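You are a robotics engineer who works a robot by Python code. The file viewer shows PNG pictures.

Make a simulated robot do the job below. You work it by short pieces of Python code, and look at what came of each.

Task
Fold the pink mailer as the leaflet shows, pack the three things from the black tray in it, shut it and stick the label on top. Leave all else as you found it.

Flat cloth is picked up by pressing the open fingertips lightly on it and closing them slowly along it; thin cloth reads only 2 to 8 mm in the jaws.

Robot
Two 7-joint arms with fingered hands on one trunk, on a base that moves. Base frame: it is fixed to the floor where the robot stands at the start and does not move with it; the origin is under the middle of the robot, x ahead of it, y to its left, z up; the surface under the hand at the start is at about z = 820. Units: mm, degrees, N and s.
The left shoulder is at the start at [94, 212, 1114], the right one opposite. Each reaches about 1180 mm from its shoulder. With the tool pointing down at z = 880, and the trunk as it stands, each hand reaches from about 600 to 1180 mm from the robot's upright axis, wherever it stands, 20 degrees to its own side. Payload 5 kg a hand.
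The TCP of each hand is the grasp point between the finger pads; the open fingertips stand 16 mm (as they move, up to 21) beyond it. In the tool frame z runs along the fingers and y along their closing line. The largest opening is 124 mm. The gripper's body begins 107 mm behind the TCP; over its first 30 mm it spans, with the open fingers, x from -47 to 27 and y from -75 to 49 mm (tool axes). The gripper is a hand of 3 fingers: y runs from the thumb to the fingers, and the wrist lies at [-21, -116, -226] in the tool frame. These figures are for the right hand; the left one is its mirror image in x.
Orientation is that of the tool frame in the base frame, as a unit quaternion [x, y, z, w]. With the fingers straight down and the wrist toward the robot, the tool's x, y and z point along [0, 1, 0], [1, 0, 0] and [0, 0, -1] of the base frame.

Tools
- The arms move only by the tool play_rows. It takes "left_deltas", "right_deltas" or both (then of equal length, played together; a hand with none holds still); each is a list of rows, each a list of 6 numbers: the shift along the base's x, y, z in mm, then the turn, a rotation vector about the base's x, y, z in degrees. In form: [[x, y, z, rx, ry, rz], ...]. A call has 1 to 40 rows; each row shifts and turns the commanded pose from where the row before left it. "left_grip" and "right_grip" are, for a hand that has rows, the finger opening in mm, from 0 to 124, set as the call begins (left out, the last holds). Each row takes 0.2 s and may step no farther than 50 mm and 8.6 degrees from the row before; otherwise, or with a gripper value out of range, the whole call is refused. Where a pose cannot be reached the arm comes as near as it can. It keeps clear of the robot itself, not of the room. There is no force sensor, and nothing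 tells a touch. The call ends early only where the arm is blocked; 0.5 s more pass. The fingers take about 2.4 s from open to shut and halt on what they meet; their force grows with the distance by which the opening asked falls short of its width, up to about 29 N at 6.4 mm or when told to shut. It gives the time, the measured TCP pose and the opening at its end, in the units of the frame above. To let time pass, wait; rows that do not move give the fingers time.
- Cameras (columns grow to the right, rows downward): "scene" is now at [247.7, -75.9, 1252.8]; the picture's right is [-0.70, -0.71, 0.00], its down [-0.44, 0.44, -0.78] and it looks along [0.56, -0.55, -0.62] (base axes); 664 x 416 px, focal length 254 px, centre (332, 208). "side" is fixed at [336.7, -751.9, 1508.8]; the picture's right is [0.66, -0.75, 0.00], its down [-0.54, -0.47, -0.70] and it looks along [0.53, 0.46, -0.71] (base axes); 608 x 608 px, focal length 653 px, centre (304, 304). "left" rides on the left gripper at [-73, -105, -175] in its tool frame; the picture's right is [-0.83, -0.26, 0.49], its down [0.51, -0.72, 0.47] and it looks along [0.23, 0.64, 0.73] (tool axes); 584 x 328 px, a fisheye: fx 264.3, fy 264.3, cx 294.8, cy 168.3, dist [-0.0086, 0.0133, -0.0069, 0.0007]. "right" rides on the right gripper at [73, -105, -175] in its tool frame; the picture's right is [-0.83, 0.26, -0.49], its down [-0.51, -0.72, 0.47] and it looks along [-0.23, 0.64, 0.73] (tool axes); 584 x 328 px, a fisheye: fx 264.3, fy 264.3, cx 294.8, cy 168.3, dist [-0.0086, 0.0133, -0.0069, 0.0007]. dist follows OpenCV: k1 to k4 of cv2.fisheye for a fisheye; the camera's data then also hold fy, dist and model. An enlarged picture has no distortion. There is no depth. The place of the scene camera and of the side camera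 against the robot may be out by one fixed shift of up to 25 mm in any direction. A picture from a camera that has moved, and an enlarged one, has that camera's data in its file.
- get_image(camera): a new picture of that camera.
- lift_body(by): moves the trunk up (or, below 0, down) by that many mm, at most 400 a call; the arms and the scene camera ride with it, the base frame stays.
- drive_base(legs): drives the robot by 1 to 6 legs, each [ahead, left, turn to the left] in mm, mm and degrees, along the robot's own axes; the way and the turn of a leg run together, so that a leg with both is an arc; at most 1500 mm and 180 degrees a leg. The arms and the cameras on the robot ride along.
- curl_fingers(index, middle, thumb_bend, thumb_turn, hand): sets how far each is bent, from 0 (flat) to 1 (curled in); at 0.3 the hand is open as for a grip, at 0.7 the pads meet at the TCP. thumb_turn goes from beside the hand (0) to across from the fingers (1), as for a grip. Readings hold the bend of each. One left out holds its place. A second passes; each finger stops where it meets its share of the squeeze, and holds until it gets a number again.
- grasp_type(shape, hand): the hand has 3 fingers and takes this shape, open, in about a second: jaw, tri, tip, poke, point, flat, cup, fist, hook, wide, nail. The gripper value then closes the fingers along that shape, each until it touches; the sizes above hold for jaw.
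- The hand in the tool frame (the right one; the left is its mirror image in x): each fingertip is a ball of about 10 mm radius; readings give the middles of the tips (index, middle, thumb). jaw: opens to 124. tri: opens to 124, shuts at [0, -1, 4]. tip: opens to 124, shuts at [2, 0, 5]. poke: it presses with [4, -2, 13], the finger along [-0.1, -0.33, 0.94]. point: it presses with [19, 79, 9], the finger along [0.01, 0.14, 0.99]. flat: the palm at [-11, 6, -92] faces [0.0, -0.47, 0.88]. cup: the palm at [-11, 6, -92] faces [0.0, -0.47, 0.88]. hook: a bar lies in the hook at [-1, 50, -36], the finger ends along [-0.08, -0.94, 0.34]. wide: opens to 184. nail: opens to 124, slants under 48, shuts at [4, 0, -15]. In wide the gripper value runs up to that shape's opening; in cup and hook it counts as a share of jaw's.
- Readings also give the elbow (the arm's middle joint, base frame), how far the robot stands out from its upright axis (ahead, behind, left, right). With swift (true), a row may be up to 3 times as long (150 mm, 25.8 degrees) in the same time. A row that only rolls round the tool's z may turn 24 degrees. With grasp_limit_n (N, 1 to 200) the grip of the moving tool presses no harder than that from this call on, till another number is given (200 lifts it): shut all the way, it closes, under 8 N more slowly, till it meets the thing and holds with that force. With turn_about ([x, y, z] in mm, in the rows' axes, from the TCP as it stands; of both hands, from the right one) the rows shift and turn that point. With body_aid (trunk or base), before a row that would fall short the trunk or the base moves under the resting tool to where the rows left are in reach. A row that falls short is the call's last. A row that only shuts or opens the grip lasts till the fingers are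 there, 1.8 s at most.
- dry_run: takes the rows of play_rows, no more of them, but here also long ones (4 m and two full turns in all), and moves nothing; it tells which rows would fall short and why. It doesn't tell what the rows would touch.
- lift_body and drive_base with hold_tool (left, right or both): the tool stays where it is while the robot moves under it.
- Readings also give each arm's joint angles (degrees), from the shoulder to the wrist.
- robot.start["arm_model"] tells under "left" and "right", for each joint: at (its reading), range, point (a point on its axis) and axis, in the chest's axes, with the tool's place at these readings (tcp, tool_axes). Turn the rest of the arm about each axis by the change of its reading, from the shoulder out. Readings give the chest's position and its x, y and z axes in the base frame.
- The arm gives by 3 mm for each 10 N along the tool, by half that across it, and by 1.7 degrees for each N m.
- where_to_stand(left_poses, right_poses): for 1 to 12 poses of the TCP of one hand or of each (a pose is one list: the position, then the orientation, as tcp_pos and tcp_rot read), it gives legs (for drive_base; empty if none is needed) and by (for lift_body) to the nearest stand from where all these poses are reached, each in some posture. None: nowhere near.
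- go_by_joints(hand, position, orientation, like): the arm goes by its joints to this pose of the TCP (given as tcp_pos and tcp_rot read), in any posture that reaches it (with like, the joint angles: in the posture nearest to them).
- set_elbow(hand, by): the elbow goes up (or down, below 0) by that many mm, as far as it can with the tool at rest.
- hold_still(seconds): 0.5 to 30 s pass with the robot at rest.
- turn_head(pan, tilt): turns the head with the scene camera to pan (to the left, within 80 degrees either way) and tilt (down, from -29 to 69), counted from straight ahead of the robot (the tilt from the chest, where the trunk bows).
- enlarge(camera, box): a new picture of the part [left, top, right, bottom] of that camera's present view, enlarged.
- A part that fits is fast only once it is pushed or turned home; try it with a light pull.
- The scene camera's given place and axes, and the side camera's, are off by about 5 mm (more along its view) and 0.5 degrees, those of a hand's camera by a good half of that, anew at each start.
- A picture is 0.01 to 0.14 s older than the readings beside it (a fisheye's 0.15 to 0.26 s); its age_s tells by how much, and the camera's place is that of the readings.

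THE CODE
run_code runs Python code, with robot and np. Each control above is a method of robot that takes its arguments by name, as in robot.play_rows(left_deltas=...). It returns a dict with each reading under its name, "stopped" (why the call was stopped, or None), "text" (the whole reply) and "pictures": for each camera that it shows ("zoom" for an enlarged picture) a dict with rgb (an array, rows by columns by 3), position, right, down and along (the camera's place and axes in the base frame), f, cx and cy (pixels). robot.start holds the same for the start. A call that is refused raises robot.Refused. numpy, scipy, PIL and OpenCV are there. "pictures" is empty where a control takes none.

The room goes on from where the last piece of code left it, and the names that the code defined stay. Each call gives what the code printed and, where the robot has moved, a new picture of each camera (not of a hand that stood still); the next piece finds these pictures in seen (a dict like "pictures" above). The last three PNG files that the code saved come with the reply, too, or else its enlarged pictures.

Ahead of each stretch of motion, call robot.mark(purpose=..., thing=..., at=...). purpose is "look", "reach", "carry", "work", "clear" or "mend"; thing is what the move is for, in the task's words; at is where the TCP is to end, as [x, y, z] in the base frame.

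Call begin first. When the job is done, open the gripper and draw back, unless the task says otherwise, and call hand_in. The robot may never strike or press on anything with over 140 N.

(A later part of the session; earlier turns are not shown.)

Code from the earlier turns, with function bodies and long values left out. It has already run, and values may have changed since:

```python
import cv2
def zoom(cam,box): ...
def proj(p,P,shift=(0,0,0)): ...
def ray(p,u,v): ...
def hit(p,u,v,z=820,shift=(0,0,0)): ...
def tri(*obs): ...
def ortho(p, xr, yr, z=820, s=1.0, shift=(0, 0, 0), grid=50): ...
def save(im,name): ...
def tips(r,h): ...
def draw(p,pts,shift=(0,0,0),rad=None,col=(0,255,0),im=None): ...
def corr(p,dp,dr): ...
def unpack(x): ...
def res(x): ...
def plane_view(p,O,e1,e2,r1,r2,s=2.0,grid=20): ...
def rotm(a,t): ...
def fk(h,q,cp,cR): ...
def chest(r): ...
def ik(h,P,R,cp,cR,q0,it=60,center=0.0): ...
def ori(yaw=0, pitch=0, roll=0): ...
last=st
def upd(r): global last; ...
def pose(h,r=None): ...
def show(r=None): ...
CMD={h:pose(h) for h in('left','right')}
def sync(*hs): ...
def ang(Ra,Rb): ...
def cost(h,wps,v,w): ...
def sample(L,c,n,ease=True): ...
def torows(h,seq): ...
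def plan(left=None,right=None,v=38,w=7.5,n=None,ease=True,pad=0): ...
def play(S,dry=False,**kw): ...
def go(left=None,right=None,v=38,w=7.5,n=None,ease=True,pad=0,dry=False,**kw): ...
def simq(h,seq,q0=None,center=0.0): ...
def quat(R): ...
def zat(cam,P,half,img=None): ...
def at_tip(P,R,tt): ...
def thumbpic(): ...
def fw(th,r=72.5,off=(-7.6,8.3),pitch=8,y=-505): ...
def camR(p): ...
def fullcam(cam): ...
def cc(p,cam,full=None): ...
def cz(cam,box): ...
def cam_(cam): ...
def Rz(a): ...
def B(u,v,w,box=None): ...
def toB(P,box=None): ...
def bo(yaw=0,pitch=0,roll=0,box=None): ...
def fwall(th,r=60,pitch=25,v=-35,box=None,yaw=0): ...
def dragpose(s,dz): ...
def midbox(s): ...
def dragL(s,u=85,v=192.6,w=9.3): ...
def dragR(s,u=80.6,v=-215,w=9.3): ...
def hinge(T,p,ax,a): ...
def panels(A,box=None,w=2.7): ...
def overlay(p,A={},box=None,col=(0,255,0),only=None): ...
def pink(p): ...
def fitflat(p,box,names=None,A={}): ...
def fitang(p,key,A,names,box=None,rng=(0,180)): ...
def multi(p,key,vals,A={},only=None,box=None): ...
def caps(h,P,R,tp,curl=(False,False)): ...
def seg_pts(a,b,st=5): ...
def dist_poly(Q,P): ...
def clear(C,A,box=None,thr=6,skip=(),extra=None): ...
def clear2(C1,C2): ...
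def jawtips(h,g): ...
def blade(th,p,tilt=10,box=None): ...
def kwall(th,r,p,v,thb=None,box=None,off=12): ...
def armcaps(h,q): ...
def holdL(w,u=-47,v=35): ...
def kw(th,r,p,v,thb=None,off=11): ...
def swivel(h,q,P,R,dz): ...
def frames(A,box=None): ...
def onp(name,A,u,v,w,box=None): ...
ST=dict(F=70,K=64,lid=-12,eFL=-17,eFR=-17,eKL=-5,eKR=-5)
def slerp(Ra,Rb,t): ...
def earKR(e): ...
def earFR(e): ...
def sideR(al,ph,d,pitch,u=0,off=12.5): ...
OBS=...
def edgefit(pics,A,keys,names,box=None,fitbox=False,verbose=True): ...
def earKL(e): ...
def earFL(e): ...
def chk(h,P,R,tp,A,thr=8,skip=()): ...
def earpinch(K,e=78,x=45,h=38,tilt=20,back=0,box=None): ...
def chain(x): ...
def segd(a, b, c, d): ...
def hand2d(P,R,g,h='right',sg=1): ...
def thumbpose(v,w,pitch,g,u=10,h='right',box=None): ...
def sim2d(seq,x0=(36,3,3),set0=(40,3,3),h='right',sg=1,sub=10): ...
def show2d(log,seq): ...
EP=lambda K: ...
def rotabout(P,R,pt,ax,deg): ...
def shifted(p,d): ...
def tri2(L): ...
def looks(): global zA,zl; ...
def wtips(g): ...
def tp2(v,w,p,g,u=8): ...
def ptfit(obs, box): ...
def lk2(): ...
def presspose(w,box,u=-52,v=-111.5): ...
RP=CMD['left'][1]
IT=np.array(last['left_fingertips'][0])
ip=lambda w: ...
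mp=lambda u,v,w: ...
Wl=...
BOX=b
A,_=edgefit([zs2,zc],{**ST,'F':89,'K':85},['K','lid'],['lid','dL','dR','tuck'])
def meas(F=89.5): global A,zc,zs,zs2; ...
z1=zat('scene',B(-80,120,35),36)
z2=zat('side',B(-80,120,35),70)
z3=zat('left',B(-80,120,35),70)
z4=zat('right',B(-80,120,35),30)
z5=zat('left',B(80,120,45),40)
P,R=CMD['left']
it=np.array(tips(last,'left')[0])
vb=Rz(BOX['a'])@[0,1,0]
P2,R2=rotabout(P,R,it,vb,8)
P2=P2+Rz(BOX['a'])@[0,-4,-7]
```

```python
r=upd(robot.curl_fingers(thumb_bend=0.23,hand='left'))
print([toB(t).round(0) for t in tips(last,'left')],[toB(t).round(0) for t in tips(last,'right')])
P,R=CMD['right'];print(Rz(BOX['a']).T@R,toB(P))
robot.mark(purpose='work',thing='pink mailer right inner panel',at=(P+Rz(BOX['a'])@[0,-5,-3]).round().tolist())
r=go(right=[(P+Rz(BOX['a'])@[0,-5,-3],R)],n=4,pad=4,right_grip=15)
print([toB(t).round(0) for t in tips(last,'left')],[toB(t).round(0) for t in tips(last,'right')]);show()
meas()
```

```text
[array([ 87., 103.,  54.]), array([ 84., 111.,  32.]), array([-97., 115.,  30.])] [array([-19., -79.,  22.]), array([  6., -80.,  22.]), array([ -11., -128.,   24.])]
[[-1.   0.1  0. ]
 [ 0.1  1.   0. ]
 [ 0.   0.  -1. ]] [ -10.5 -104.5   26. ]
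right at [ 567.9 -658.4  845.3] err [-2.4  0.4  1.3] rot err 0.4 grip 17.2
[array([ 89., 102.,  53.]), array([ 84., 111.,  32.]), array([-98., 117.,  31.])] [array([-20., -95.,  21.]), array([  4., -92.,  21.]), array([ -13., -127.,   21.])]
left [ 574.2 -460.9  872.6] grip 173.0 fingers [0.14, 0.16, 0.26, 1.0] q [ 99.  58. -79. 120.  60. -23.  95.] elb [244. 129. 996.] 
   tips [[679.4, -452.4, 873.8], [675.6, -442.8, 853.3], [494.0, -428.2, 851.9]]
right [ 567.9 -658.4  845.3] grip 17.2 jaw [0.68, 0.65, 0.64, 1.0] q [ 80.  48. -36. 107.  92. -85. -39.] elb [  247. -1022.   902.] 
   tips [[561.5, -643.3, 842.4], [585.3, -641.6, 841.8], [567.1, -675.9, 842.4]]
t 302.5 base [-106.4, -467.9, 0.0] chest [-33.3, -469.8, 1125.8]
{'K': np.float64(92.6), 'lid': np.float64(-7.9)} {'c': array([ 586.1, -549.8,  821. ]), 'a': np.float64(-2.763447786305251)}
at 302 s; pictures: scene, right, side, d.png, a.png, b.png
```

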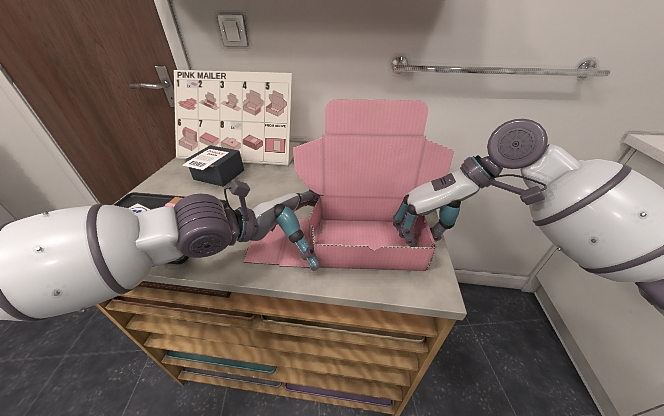

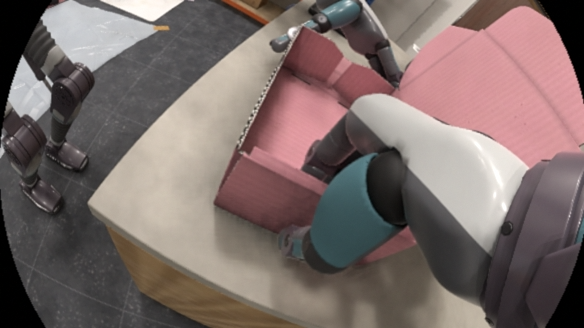

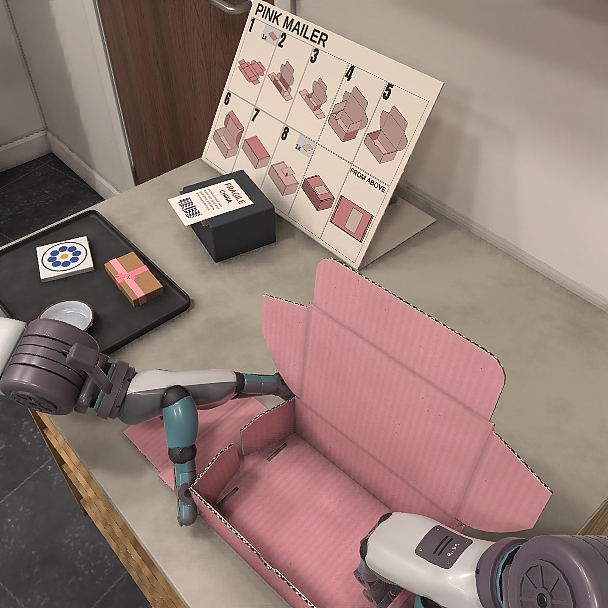

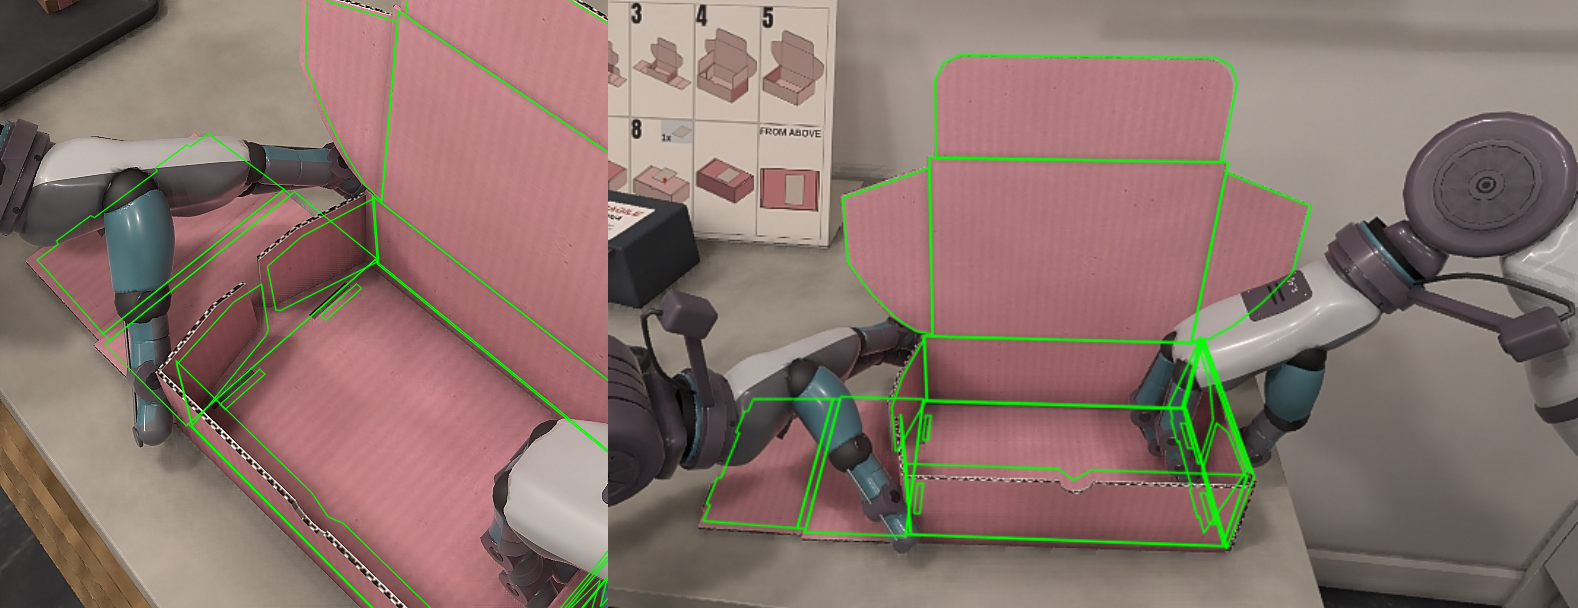

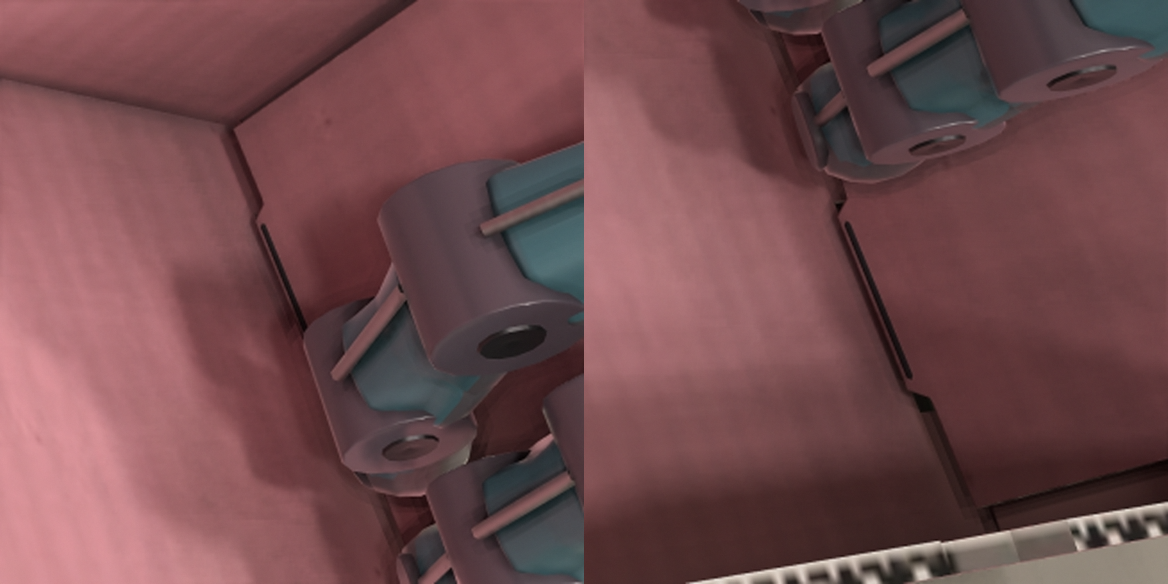

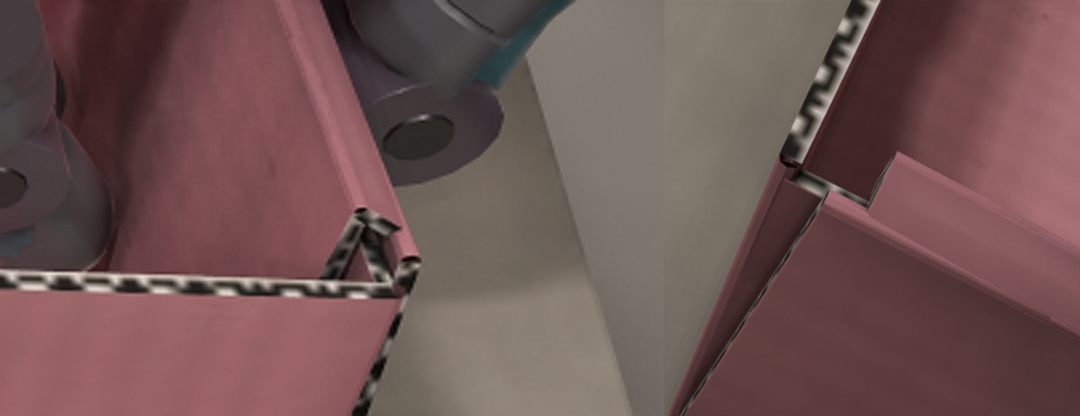

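```python
P,R=CMD['right'];Pl,Rl=CMD['left'];Q=Rz(BOX['a'])
r=go(left=[(Pl+Q@[3.5,0,0],Rl)],n=3,pad=1)
print([toB(t).round(0) for t in tips(last,'left')],[toB(t).round(0) for t in tips(last,'right')]);print(last['right_grip_width'])
z1=zat('left',B(40,-108,4),14);z2=zat('left',B(-40,-108,4),14);save(np.hstack([z1['rgb'],z2['rgb']]),'e.png')
r=go(right=[(P+Q@[0,-1,-3],R)],n=4,pad=3,right_grip=11.8)
print([toB(t).round(0) for t in tips(last,'left')],[toB(t).round(0) for t in tips(last,'right')]);show()
z1=zat('left',B(40,-108,4),14);z2=zat('left',B(-40,-108,4),14);save(np.hstack([z1['rgb'],z2['rgb']]),'a.png')
z3=zat('scene',B(-76,-112,76),9);z2=zat('right',B(-76,-113,76),11);save(np.hstack([z3['rgb'],cv2.resize(z2['rgb'],(416,416))]),'b.png')
```

```text
left at [ 579.5 -460.4  872.5] err [1.  0.6 0.2] rot err 0.4 grip 167.8
[array([ 93., 103.,  53.]), array([ 89., 112.,  31.]), array([-88., 118.,  29.])] [array([-20., -94.,  20.]), array([  4., -92.,  20.]), array([ -14., -128.,   20.])]
12.6
right at [ 568.2 -658.4  842.7] err [-2.   1.3  1.7] rot err 0.3 grip 11.9
[array([ 93., 103.,  53.]), array([ 90., 112.,  32.]), array([-86., 116.,  28.])] [array([-20., -97.,  18.]), array([  3., -95.,  18.]), array([ -14., -126.,   18.])]
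left [ 579.8 -460.3  872.2] grip 166.9 fingers [0.14, 0.16, 0.28, 1.0] q [100.  58. -80. 120.  61. -23.  94.] elb [ 246.  126. 1001.] 
   tips [[683.7, -451.3, 874.2], [681.1, -442.2, 852.6], [505.9, -429.7, 848.6]]
right [ 568.2 -658.4  842.7] grip 11.9 jaw [0.7, 0.67, 0.66, 1.0] q [ 80.  48. -36. 107.  92. -85. -39.] elb [  246. -1023.   899.] 
   tips [[561.1, -645.4, 838.6], [584.0, -645.2, 839.3], [566.2, -675.3, 838.8]]
t 305.8 base [-106.4, -467.9, 0.0] chest [-33.4, -469.9, 1125.8]
at 306 s; pictures: scene, right, left, side, e.png, a.png, b.png
```

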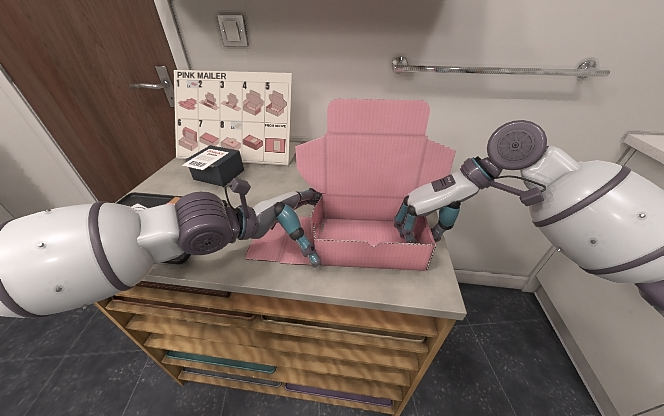

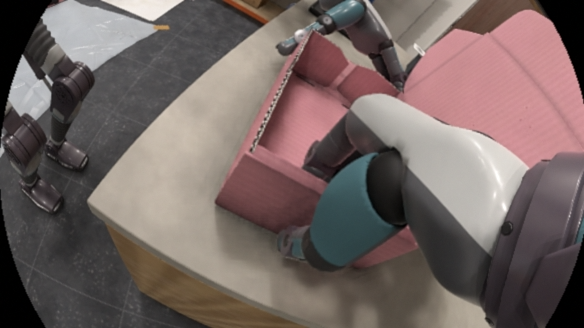

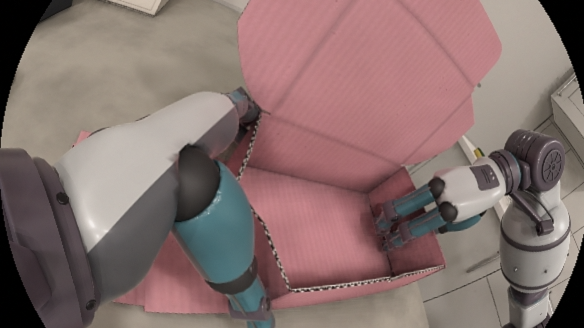

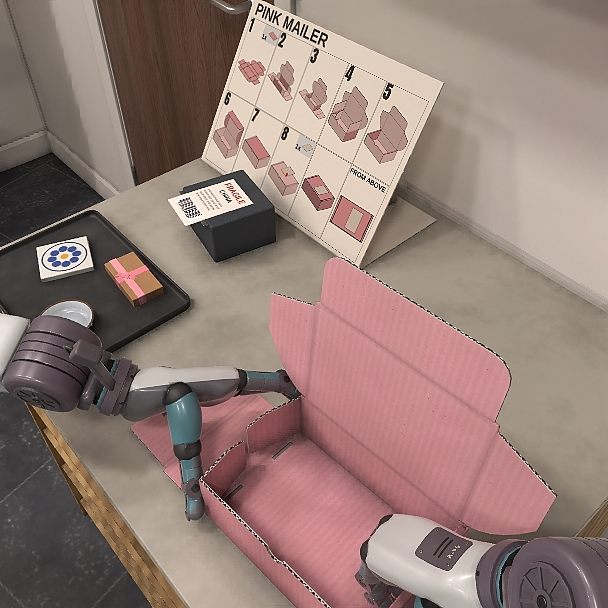

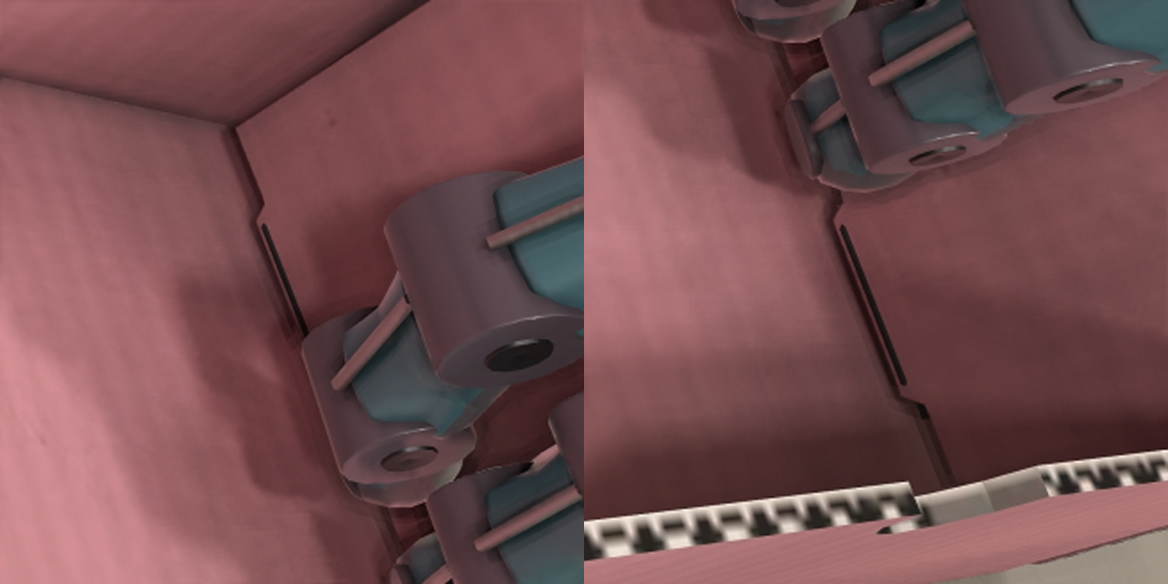

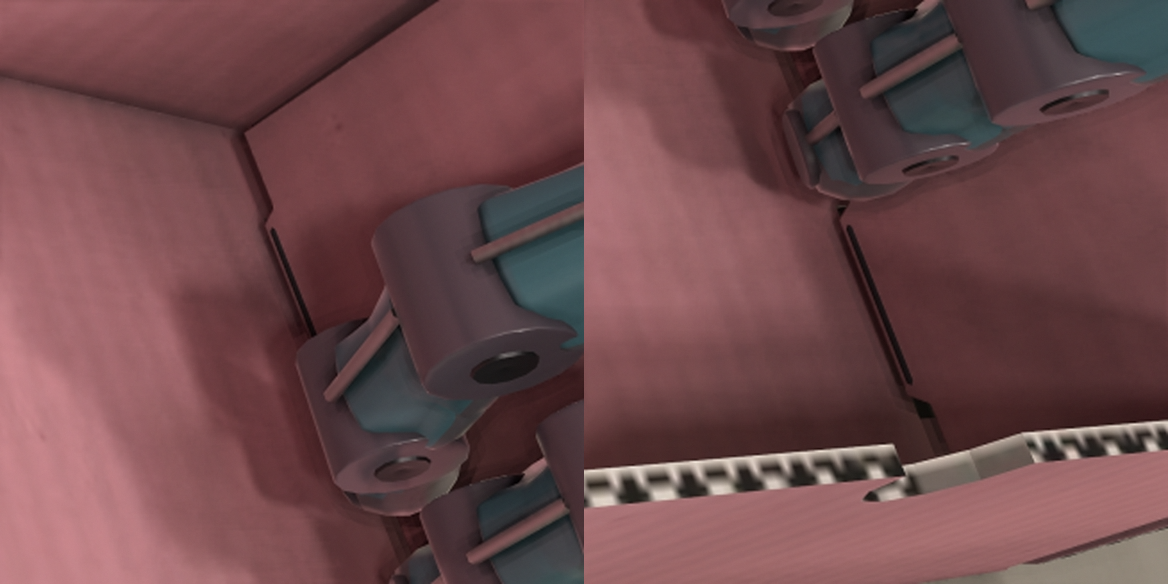

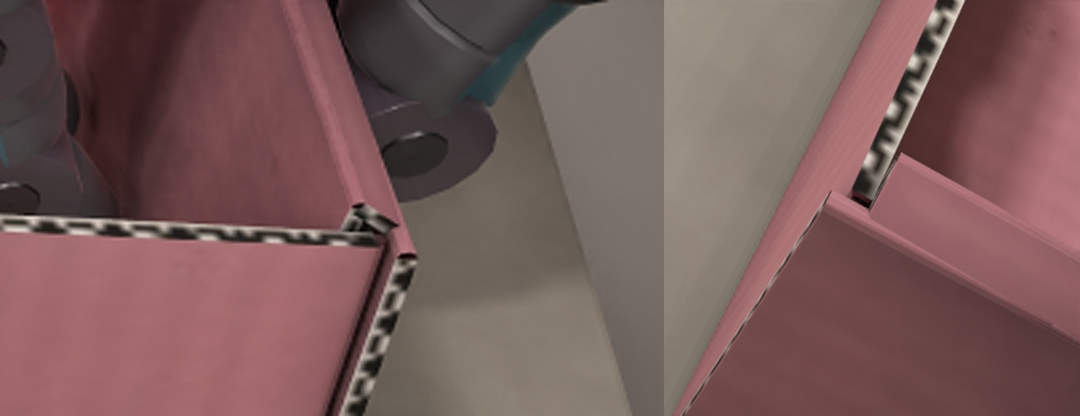

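```python
zs=cz('side',[110,300,418,608]);zc=cz('scene',[230,80,530,290])
save(np.hstack([overlay(zs,{**A,'F':91,'K':90},BOX),cv2.resize(overlay(zc,{**A,'F':91,'K':90},BOX),(970,608))]),'d.png')
def onplane(p,a_,b_,P0,n):
    d=p['along']+(a_-p['cx'])/p['f']*p['right']+(b_-p['cy'])/p['f']*p['down'];return p['position']+d*((P0-p['position'])@n)/(d@n)
ub=Rz(BOX['a'])@[1,0,0]
pts=[toB(onplane(z3,a_,b_,B(-74,0,0),ub)) for a_,b_ in[(358,205),(397,226)]];print(pts,np.degrees(np.arctan2(*(pts[0]-pts[1])[[1,2]])))
z1=zat('left',B(-40,-109,4),14);im=z1['rgb'].astype(float);im=np.clip((im-20)*2.2,0,255).astype(np.uint8)
z2=zat('left',B(40,-109,4),14);im2=np.clip((z2['rgb'].astype(float)-20)*2.0,0,255).astype(np.uint8)
save(cv2.resize(np.hstack([im2[100:500,100:500],im[100:500,100:500]]),None,fx=1.8,fy=1.8,interpolation=cv2.INTER_CUBIC),'a.png');print(toB(z1['position']))
```

```text
[array([ -74. , -114. ,   77.2]), array([ -74. , -119.5,   73.9])] 58.23880518470856
[-96.  215.  208.7]
at 306 s; pictures: d.png, a.png
```

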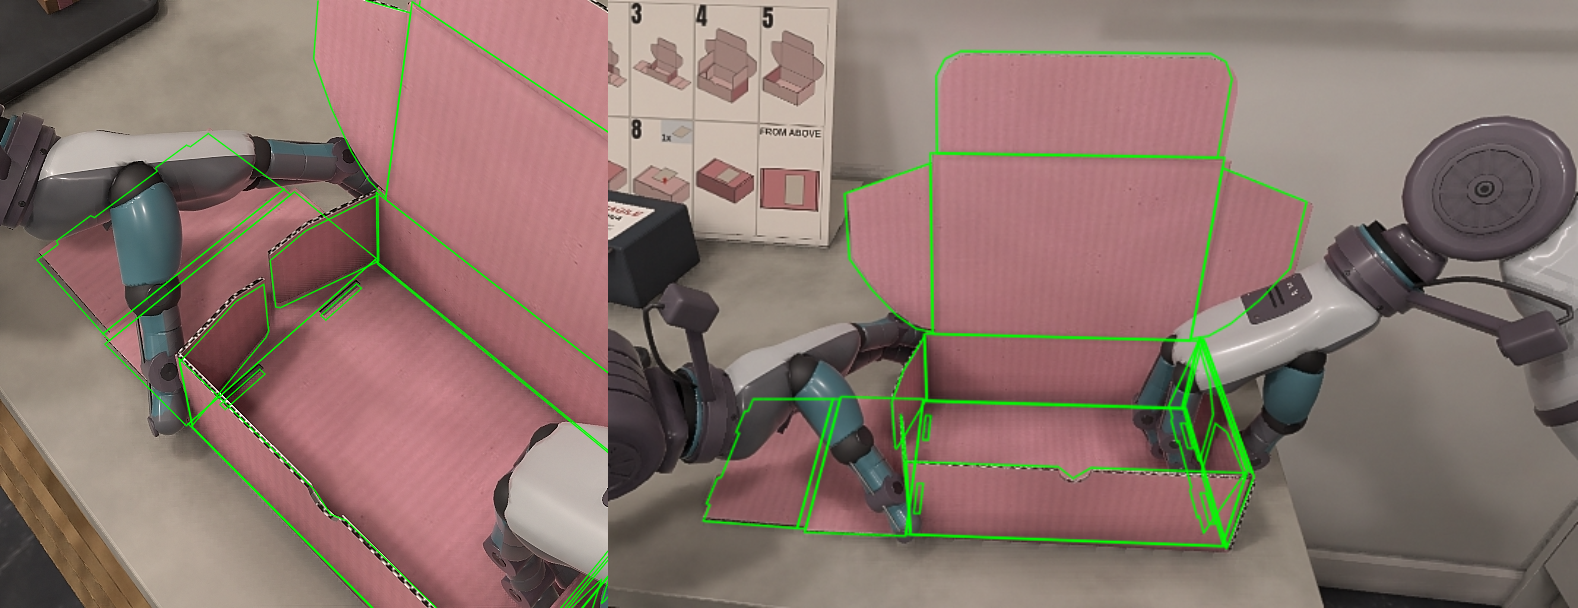

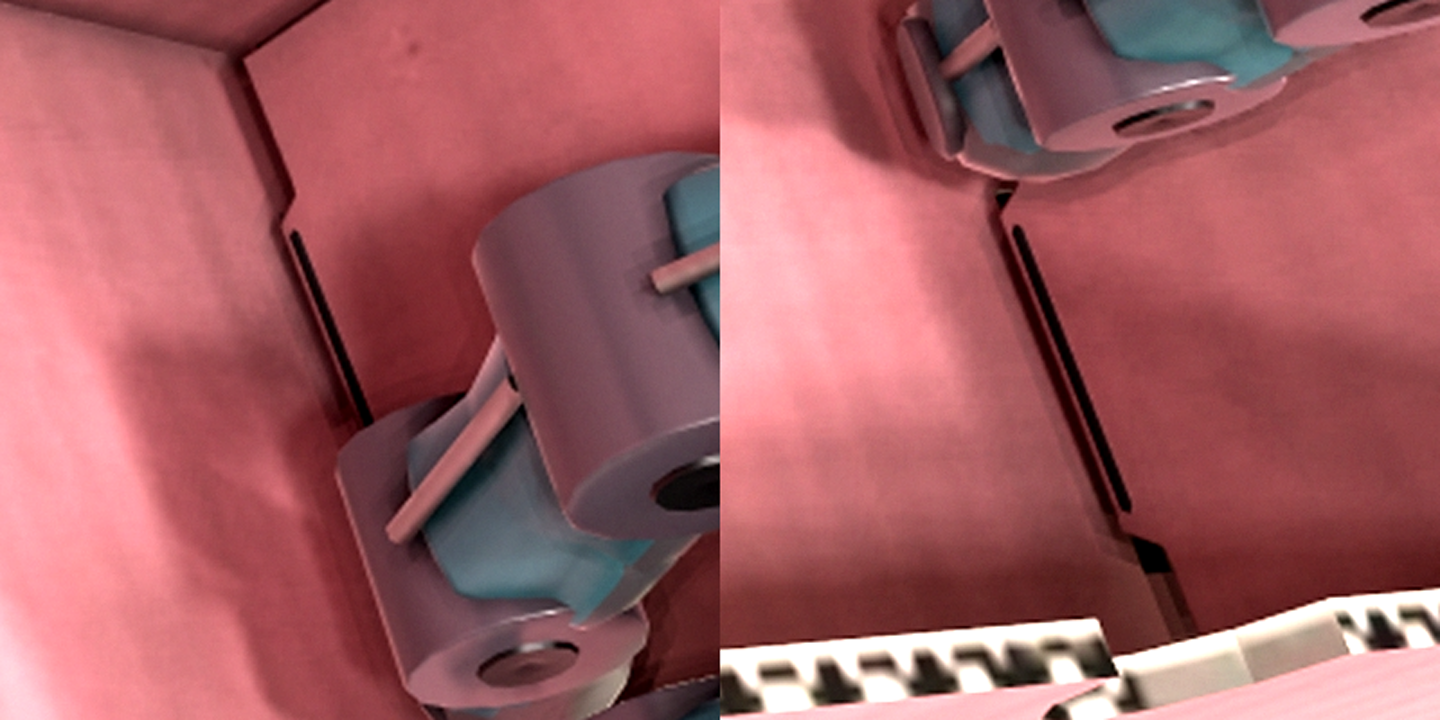

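```python
def tabs():
    z1=zat('left',B(-40,-109,4),14);im=np.clip((z1['rgb'].astype(float)-20)*2.2,0,255).astype(np.uint8)
    z2=zat('left',B(40,-109,4),14);im2=np.clip((z2['rgb'].astype(float)-20)*2.0,0,255).astype(np.uint8)
    save(cv2.resize(np.hstack([im2[100:500,100:500],im[100:500,100:500]]),None,fx=1.8,fy=1.8,interpolation=cv2.INTER_CUBIC),'a.png')
    z3=zat('scene',B(-76,-112,76),9);z2=zat('right',B(-76,-113,76),11);save(np.hstack([z3['rgb'],cv2.resize(z2['rgb'],(416,416))]),'b.png')
    print([toB(t).round(0) for t in tips(last,'left')],[toB(t).round(0) for t in tips(last,'right')],last['right_grip_width'])
r=play({'right':[CMD['right']]*5},right_grip=8.6)
tabs()
```

```text
right at [ 568.2 -658.3  842.6] err [-2.   1.4  1.6] rot err 0.3 grip 9.4
[array([ 92., 105.,  53.]), array([ 89., 114.,  32.]), array([-87., 118.,  27.])] [array([-21., -98.,  16.]), array([  3., -96.,  18.]), array([ -14., -125.,   18.])] 9.4
at 307 s; pictures: scene, right, side, a.png, b.png
```

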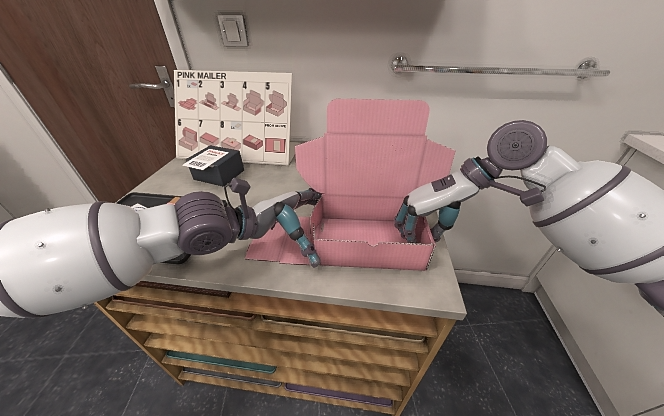

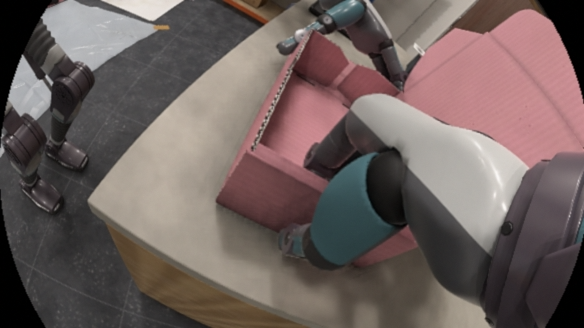

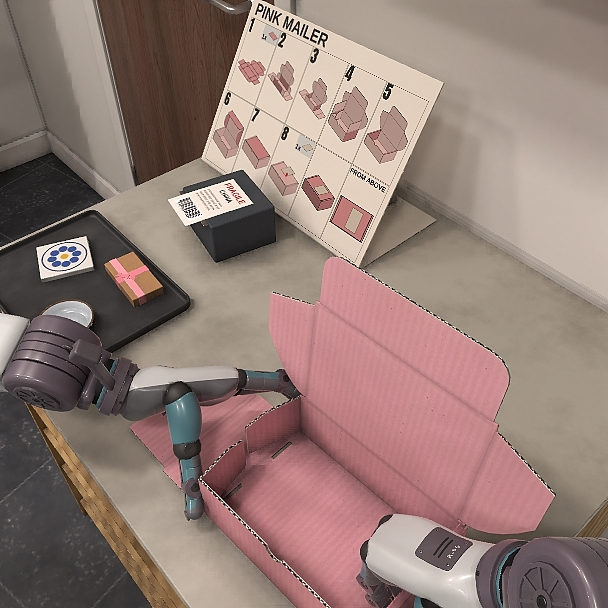

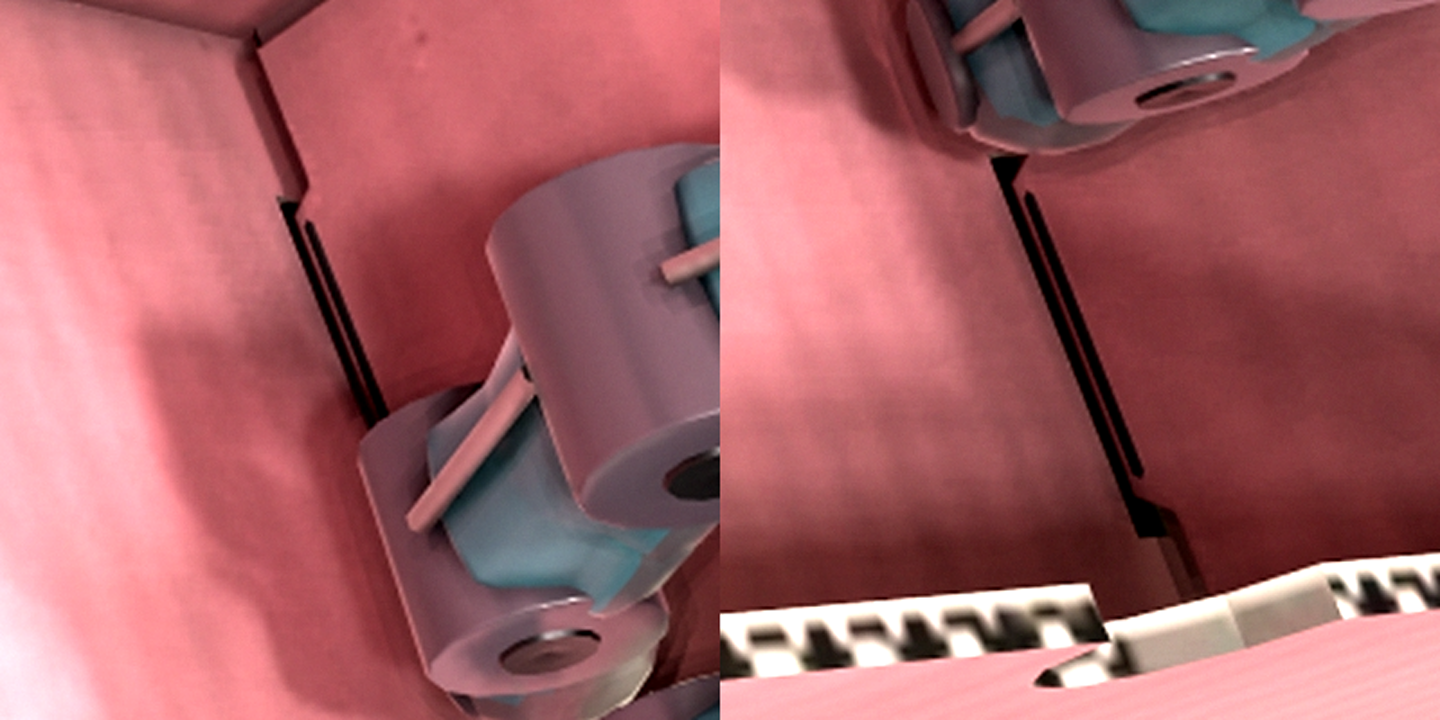

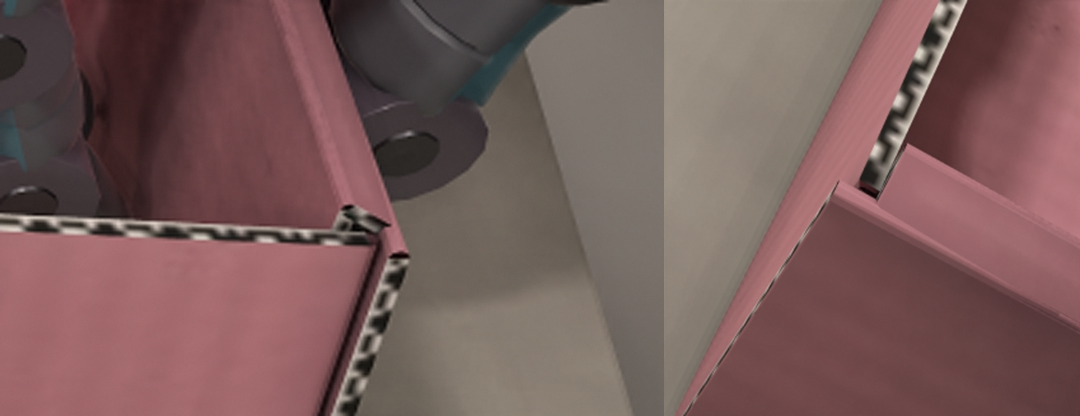

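```python
print(IT,(Rz(BOX['a']).T@RP).round(2));P,R=ip(90);print(toB(P))
print([(toB(p).round(0)) for p,R in Wl]);print([ (Rz(BOX['a']).T@R)[:,2].round(2) for p,R in Wl])
print(OBS.keys() if isinstance(OBS,dict) else OBS)
print(last['left_fingertips'],last['right_fingertips'],toB(pose('right')[0]))
print(robot.start['arm_model']['left'].keys() if isinstance(robot.start['arm_model']['left'],dict) else '')
print([j['range'] for j in robot.start['arm_model']['left']['joints']] if 'joints' in robot.start['arm_model']['left'] else robot.start['arm_model']['left'])
```

```text
[-8.8  4.7  4.9] [[ 0.9 -0.2  0.4]
 [-0.  -0.9 -0.4]
 [ 0.4  0.3 -0.8]]
[ -49.  -103.6   96.2]
[array([-139.,  -66.,   75.]), array([-147.,   44.,  105.]), array([-122.,  175.,  110.]), array([-53., 222.,  75.]), array([-17., 198.,  42.]), array([-16., 158.,  35.])]
[array([ 0.4, -0.4, -0.8]), array([ 0.2, -0.5, -0.9]), array([ 0. , -0.6, -0.8]), array([-0. , -0.8, -0.6]), array([-0. , -0.9, -0.4]), array([-0. , -0.9, -0.4])]
dict_keys(['tray', 'disp', 'leaflet'])
[[-8.2, 102.0, -20.4], [15.3, 101.9, -18.9], [43.2, -71.5, -9.2]] [[8.9, 10.5, 5.7], [-14.7, 14.1, 4.2], [0.2, -16.4, 2.9]] [ -12.6 -109.2   21.6]
dict_keys(['at', 'range', 'point', 'axis', 'slides', 'tcp', 'tool_axes'])
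{'at': [107.57, 20.08, -55.78, 116.18, 45.02, -115.17, 69.61], 'range': [[-66.0, 170.0], [-23.0, 147.0], [-147.0, 147.0], [2.0, 144.0], [-164.0, 164.0], [-115.0, 115.0], [-172.0, 172.0]], 'point': [[20.0, 127.9, 0.0], [20.0, 211.7, 0.0], [148.5, 261.0, 40.7], [452.0, 348.1, 157.9], [439.4, 227.0, 238.1], [347.9, -27.8, 368.1], [400.2, -27.8, 350.9]], 'axis': [[0.0, -1.0, 0.0], [-0.3018, 0.0, 0.9534], [-0.8954, -0.3434, -0.2835], [0.4337, -0.5282, -0.73], [0.3045, 0.8484, -0.433], [-0.2933, -0.3489, -0.8901], [-0.9497, -0.0005, 0.3132]], 'slides': [False, False, False, False, False, False, False], 'tcp': [571.6, -49.0, 248.8], 'tool_axes': [[-0.0007, 1.0, -0.0004], [0.8216, 0.0007, 0.57], [0.57, 0.0001, -0.8216]]}
at 307 s; pictures: none, as the robot has not moved
```

```python
ST.update(F=90,K=90,lid=-6,oR=90,sR=62,iR=118)
Pl,Rl=CMD['left'];Q=Rz(BOX['a'])
RP=Rz(BOX['a'])@Rz(0.8)@RP if False else RP
W1=[(B(-22,150,62),Rl)]
W2=[(B(-60,165,105),slerp(Rl,RP,0.15)),(B(-70,90,135),slerp(Rl,RP,0.45)),(B(-70,-30,130),slerp(Rl,RP,0.85)),ip(104)]
S1=plan(left=W1,v=22)['left'];sv=CMD['left'];CMD['left']=W1[-1];S2=plan(left=W2,v=24,w=6)['left'];CMD['left']=sv
print(len(S1),len(S2))
CR=caps('right',*pose('right'),last['right_fingertips'])+armcaps('right',last['right_joint angles'])
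qs=simq('left',S1+S2)
for i,((P,R),(q,e,m,el)) in enumerate(zip(S1+S2,qs)):
    t=(i-len(S1))*0.2;gs=[184] if t<0 else [max(0,184-35*t),max(0,184-60*t)]
    out=[]
    for g in gs:
        C=caps('left',P,R,wtips(g))+armcaps('left',q);out.append((clear(C,{**ST,'F':85,'K':85},thr=8,extra=OBS),clear2(C,CR)))
    print(i,toB(P).round(),q.round(),round(e,1),round(m),out)
```

```text
5 23
0 [-13.  96.  53.] [100.  58. -80. 120.  61. -23.  94.] 0.0 24 [({'index2-K': 1, 'index2-eKL': 1, 'index2-dL': 4, 'index3-K': 2, 'index3-eKL': 1, 'index3-dL': 5, 'indextip-K': -4, 'indextip-eKL': -4, 'indextip-dL': 7, 'middletip-K': -2, 'middletip-eKL': -2}, (183, 'indextip', 'middle2'))]
1 [-16. 111.  55.] [101.  60. -81. 120.  64. -22.  91.] 0.0 24 [({'indextip-K': 0, 'indextip-eKL': 0}, (195, 'indextip', 'middle2'))]
2 [-18. 128.  58.] [102.  62. -82. 120.  69. -21.  88.] 0.0 24 [({}, (210, 'indextip', 'middle2'))]
3 [-21. 142.  61.] [103.  64. -83. 121.  73. -20.  84.] 0.0 23 [({}, (222, 'indextip', 'middle1'))]
4 [-22. 150.  62.] [104.  65. -84. 121.  75. -19.  81.] 0.0 23 [({}, (229, 'indextip', 'middle1'))]
5 [-27. 152.  68.] [105.  66. -84. 121.  77. -19.  78.] 0.0 23 [({}, (226, 'indextip', 'palm')), ({}, (226, 'indextip', 'palm'))]
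6 [-37. 156.  79.] [106.  67. -85. 122.  81. -18.  70.] 0.0 22 [({}, (216, 'indextip', 'palm')), ({}, (214, 'indextip', 'palm'))]
7 [-49. 161.  93.] [108.  69. -85. 124.  87. -18.  60.] 0.0 20 [({}, (208, 'indextip', 'palm')), ({}, (205, 'indextip', 'palm'))]
8 [-60. 164. 105.] [109.  70. -84. 125.  92. -19.  51.] 0.0 19 [({}, (202, 'indextip', 'palm')), ({}, (198, 'indextip', 'palm'))]
9 [-62. 152. 110.] [109.  69. -84. 125.  92. -19.  46.] 0.0 19 [({}, (183, 'indextip', 'palm')), ({}, (178, 'indextip', 'palm'))]
10 [-63. 140. 115.] [110.  67. -83. 125.  93. -19.  41.] 0.0 19 [({}, (165, 'indextip', 'palm')), ({}, (160, 'indextip', 'palm'))]
11 [-65. 129. 120.] [110.  66. -83. 125.  93. -20.  36.] 0.0 19 [({}, (148, 'indextip', 'palm')), ({}, (146, 'indextip', 'palm'))]
12 [-66. 117. 124.] [110.  64. -82. 125.  93. -21.  31.] 0.0 19 [({}, (132, 'indextip', 'palm')), ({}, (133, 'indextip', 'palm'))]
13 [-68. 105. 129.] [111.  63. -82. 125.  94. -21.  26.] 0.0 19 [({}, (116, 'indextip', 'palm')), ({}, (123, 'indextip', 'palm'))]
14 [-70.  94. 134.] [112.  62. -81. 125.  94. -22.  22.] 0.0 19 [({}, (103, 'indextip', 'palm')), ({}, (113, 'indextip', 'palm'))]
15 [-70.  80. 135.] [112.  60. -81. 125.  93. -23.  17.] 0.0 19 [({}, (90, 'indextip', 'palm')), ({}, (103, 'indextip', 'palm'))]
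16 [-70.  66. 134.] [112.  58. -81. 124.  93. -23.  13.] 0.0 20 [({}, (77, 'indextip', 'palm')), ({}, (93, 'indextip', 'palm'))]
17 [-70.  52. 133.] [113.  56. -81. 124.  92. -24.   9.] 0.0 20 [({}, (65, 'indextip', 'palm')), ({}, (84, 'indextip', 'palm'))]
18 [-70.  38. 133.] [113.  54. -81. 124.  91. -25.   5.] 0.0 20 [({}, (55, 'indextip', 'palm')), ({}, (75, 'indextip', 'palm'))]
19 [-70.  24. 132.] [114.  52. -81. 123.  91. -26.   1.] 0.0 21 [({}, (43, 'middletip', 'palm')), ({}, (66, 'middletip', 'palm'))]
20 [-70.  10. 132.] [114.  50. -82. 123.  90. -27.  -3.] 0.0 21 [({}, (32, 'middletip', 'palm')), ({}, (57, 'middletip', 'palm'))]
21 [-70.  -4. 131.] [115.  48. -82. 122.  89. -27.  -7.] 0.0 22 [({}, (23, 'middletip', 'palm')), ({}, (45, 'middletip', 'palm'))]
22 [-70. -18. 130.] [116.  46. -82. 122.  89. -28. -11.] 0.0 22 [({}, (17, 'middletip', 'palm')), ({}, (32, 'middletip', 'palm'))]
23 [-69. -33. 129.] [117.  44. -83. 121.  88. -29. -15.] 0.0 23 [({}, (12, 'middletip', 'palm')), ({}, (20, 'middletip', 'palm'))]
24 [-63. -55. 123.] [117.  40. -84. 120.  86. -30. -18.] 0.0 24 [({}, (2, 'middletip', 'palm')), ({}, (2, 'middletip', 'palm'))]
25 [-57. -76. 118.] [118.  37. -84. 118.  85. -30. -22.] 0.0 26 [({}, (0, 'middletip', 'palm')), ({}, (-6, 'middletip', 'palm'))]
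26 [-52. -94. 113.] [118.  35. -85. 116.  84. -31. -25.] 0.0 28 [({}, (2, 'middletip', 'thenar')), ({}, (-3, 'middletip', 'palm'))]
27 [ -49. -104.  110.] [118.  33. -86. 116.  84. -31. -27.] 0.0 28 [({}, (-4, 'middletip', 'thenar')), ({}, (-2, 'middle2', 'palm'))]
at 307 s; pictures: none, as the robot has not moved
```

```python
BT=np.array([[-8.8,4.7,4.9],[14.5,9.5,5],[0,-11,4]])
res=[]
Aend={**ST,'sR':90,'iR':90}
for yaw in range(-110,1,15):
  for pitch in range(0,61,10):
    for roll in range(-40,41,10):
        R=bo(yaw,pitch,roll);wz=(BT@R.T)[:,2];k=int(wz.argmin());gap=np.sort(wz)[1]-wz[k]
        if gap<3: continue
        P,_=at_tip(B(-58,-112.5,86.5),R,BT[k]);C=caps('left',P,R,BT)
        c2=clear2(C,CR)
        if c2[0]<8: continue
        nm=['indextip','middletip','thumbtip'][k]
        cl=clear([c for c in C if c[0]!=nm],Aend,thr=4)
        if cl: continue
        res.append((c2[0],yaw,pitch,roll,k,round(gap),c2))
res.sort(reverse=True)
for x in res[:25]:
    R=bo(*x[1:4]);P,_=at_tip(B(-58,-112.5,86.5),R,BT[x[4]]);q,e,m,el=simq('left',[(P,R)],q0=[118,33,-86,116,84,-31,-27])[0]
    print(x,q.round(),round(e,1),round(m),round(ang(R,Rl)))
```

```text
(10, -20, 50, 30, 2, 6, (10, 'middletip', 'thenar')) [ 82.  14. -74. 128. -26. -81.  33.] 0.0 16 107
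(10, -20, 50, 20, 2, 8, (10, 'indextip', 'thenar')) [ 77.  14. -70. 129. -26. -78.  38.] 0.0 15 98
(10, -50, 10, 40, 0, 4, (10, 'middle2', 'palm')) [116.  15. -86. 124.  25. -91.  34.] 0.0 20 115
(10, -80, 50, 30, 2, 6, (10, 'middletip', 'thenar')) [117.  37. -99. 118.  82.   7. -34.] 0.0 26 120
(9, -35, 10, 40, 0, 4, (9, 'middle2', 'palm')) [ 115.    8.  -86.  120.   24. -106.   43.] 0.0 9 111
(9, -65, 10, 40, 0, 4, (9, 'middletip', 'thenar')) [116.  21. -86. 126.  29. -74.  24.] 0.0 18 121
(9, -95, 50, 20, 2, 8, (9, 'middletip', 'thenar')) [ 91.  31. -64. 107. 128. -35. -81.] 0.0 36 117
(8, -5, 50, 10, 2, 10, (8, 'indextip', 'thenar')) [ 74.   7. -70. 125. -38. -91.  46.] 0.0 19 91
(8, -5, 50, 0, 2, 11, (8, 'middle2', 'palm')) [ 68.   6. -65. 126. -40. -85.  51.] 0.0 18 83
(8, -20, 50, 10, 2, 10, (8, 'middle2', 'palm')) [ 72.  13. -65. 130. -26. -74.  43.] 0.0 14 89
(8, -20, 40, 30, 2, 4, (8, 'middletip', 'thenar')) [ 92.  12. -78. 126. -14. -95.  38.] 0.0 18 104
(8, -35, 50, 30, 2, 6, (8, 'middletip', 'thenar')) [ 79.  21. -69. 131. -15. -62.  28.] 0.0 13 108
(8, -35, 50, 20, 2, 8, (8, 'middletip', 'thenar')) [ 76.  21. -64. 131. -12. -60.  33.] 0.0 13 99
(8, -65, 50, 30, 2, 6, (8, 'middletip', 'thenar')) [ 85.  33. -66. 125.  26. -25.   5.] 0.0 19 115
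(8, -65, 0, 40, 0, 6, (8, 'middle2', 'thenar')) [122.  16. -89. 122.  36. -83.  28.] 0.0 22 122
at 307 s; pictures: none, as the robot has not moved
```

```python
RQ=bo(-80,50,28)
def tp(w,u=-58,v=-112.5): return at_tip(B(u,v,w),RQ,BT[2])
W2=[(B(-60,165,105),slerp(Rl,RQ,0.15)),(B(-78,90,135),slerp(Rl,RQ,0.5)),(B(-85,-30,128),slerp(Rl,RQ,0.92)),tp(112,-72,-105),tp(99)]
sv=CMD['left'];CMD['left']=W1[-1];S2=plan(left=W2,v=22,w=6)['left'];CMD['left']=sv
def chkpath(h,S,tipsf,A,CO,thr=8,q0=None,skip=()):
    qs=simq(h,S,q0=q0)
    for i,((P,R),(q,e,m,el)) in enumerate(zip(S,qs)):
        out=[]
        for tp_ in tipsf(i):
            C=caps(h,P,R,tp_)+armcaps(h,q);out.append((clear(C,A,thr=thr,extra=OBS,skip=skip),clear2(C,CO) if CO else ''))
        print(i,toB(P).round(),q.round(),round(e,1),round(m),out)
chkpath('left',S2,lambda i:[wtips(max(0,184-35*0.2*i)),wtips(max(0,184-60*0.2*i))],{**ST,'F':85,'K':85},CR,q0=[104,65,-84,121,75,-19,81])
```

```text
0 [-28. 152.  68.] [104.  66. -84. 121.  75. -18.  79.] 0.0 23 [({}, (226, 'indextip', 'palm')), ({}, (226, 'indextip', 'palm'))]
1 [-38. 156.  80.] [105.  67. -84. 123.  75. -17.  75.] 0.0 21 [({}, (218, 'indextip', 'palm')), ({}, (216, 'indextip', 'palm'))]
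2 [-50. 161.  94.] [106.  69. -84. 125.  77. -15.  69.] 0.0 19 [({}, (212, 'indextip', 'palm')), ({}, (209, 'indextip', 'palm'))]
3 [-61. 163. 106.] [107.  71. -85. 126.  78. -13.  63.] 0.0 18 [({}, (206, 'indextip', 'palm')), ({}, (201, 'indextip', 'palm'))]
4 [-63. 152. 110.] [107.  70. -85. 127.  74. -12.  62.] 0.0 17 [({}, (190, 'indextip', 'palm')), ({}, (184, 'indextip', 'palm'))]
5 [-66. 142. 114.] [107.  69. -84. 127.  71. -11.  60.] 0.0 17 [({}, (175, 'indextip', 'palm')), ({}, (167, 'indextip', 'palm'))]
6 [-68. 131. 119.] [107.  68. -84. 128.  68.  -9.  57.] 0.0 16 [({}, (160, 'indextip', 'palm')), ({}, (156, 'indextip', 'palm'))]
7 [-71. 121. 123.] [107.  67. -84. 128.  65.  -8.  55.] 0.0 16 [({}, (146, 'indextip', 'palm')), ({}, (145, 'indextip', 'palm'))]
8 [-73. 110. 127.] [107.  67. -84. 128.  63.  -7.  52.] 0.0 16 [({}, (133, 'indextip', 'palm')), ({}, (136, 'indextip', 'palm'))]
9 [-76. 100. 131.] [108.  66. -85. 129.  60.  -6.  49.] 0.0 15 [({}, (122, 'indextip', 'palm')), ({}, (128, 'indextip', 'palm'))]
10 [-78.  89. 135.] [109.  65. -85. 129.  58.  -4.  46.] 0.0 15 [({}, (114, 'indextip', 'palm')), ({}, (122, 'indextip', 'palm'))]
11 [-79.  75. 134.] [108.  63. -85. 129.  55.  -3.  44.] 0.0 15 [({}, (102, 'indextip', 'palm')), ({}, (111, 'indextip', 'palm'))]
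12 [-80.  61. 133.] [108.  61. -85. 128.  52.  -2.  41.] 0.0 16 [({}, (91, 'indextip', 'palm')), ({}, (101, 'indextip', 'palm'))]
13 [-81.  47. 132.] [109.  60. -86. 128.  50.  -1.  38.] 0.0 16 [({}, (81, 'middletip', 'palm')), ({}, (92, 'middletip', 'palm'))]
14 [-81.  33. 132.] [109.  58. -87. 127.  47.  -0.  35.] 0.0 17 [({'thumbtip-F': 5}, (70, 'middletip', 'palm')), ({}, (82, 'middletip', 'palm'))]
15 [-82.  19. 131.] [110.  56. -88. 127.  44.   1.  32.] 0.0 17 [({'thumbtip-F': 3}, (60, 'middletip', 'palm')), ({}, (73, 'middletip', 'palm'))]
16 [-83.   5. 130.] [111.  54. -89. 126.  42.   1.  30.] 0.0 18 [({'thumbtip-F': 3}, (51, 'middletip', 'palm')), ({}, (62, 'middletip', 'palm'))]
17 [-84.  -9. 129.] [112.  53. -91. 126.  39.   2.  27.] 0.0 18 [({'thumbtip-F': 4}, (45, 'middletip', 'palm')), ({}, (51, 'middletip', 'palm'))]
18 [-85. -23. 128.] [113.  51. -92. 125.  36.   3.  25.] 0.0 19 [({}, (40, 'middletip', 'palm')), ({}, (41, 'middletip', 'palm'))]
19 [-84. -40. 127.] [114.  49. -92. 125.  35.   3.  23.] 0.0 19 [({}, (35, 'middletip', 'palm')), ({}, (31, 'middletip', 'palm'))]
20 [-82. -61. 126.] [113.  46. -91. 124.  33.   2.  22.] 0.0 20 [({}, (29, 'middletip', 'palm')), ({}, (22, 'middletip', 'palm'))]
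21 [-79. -82. 124.] [113.  43. -91. 122.  32.   1.  20.] 0.0 22 [({}, (25, 'middletip', 'palm')), ({}, (19, 'middletip', 'palm'))]
22 [ -77. -103.  122.] [112.  40. -91. 121.  31.   0.  19.] 0.0 23 [({}, (24, 'middletip', 'palm')), ({}, (19, 'middletip', 'palm'))]
23 [ -69. -114.  115.] [112.  39. -91. 119.  30.   1.  18.] 0.0 25 [({'thumbtip-sR': 7, 'thumbtip-iR': 7}, (15, 'middletip', 'thenar')), ({}, (15, 'middletip', 'thenar'))]
24 [ -62. -117.  109.] [112.  38. -92. 118.  30.   1.  18.] 0.0 26 [({'thumbtip-eFR': 8, 'thumbtip-oR': 7, 'thumbtip-sR': 1, 'thumbtip-iR': 1}, (8, 'middletip', 'thenar')), ({'thumbtip-sR': 5, 'thumbtip-iR': 6}, (8, 'middletip', 'thenar'))]
at 307 s; pictures: none, as the robot has not moved
```

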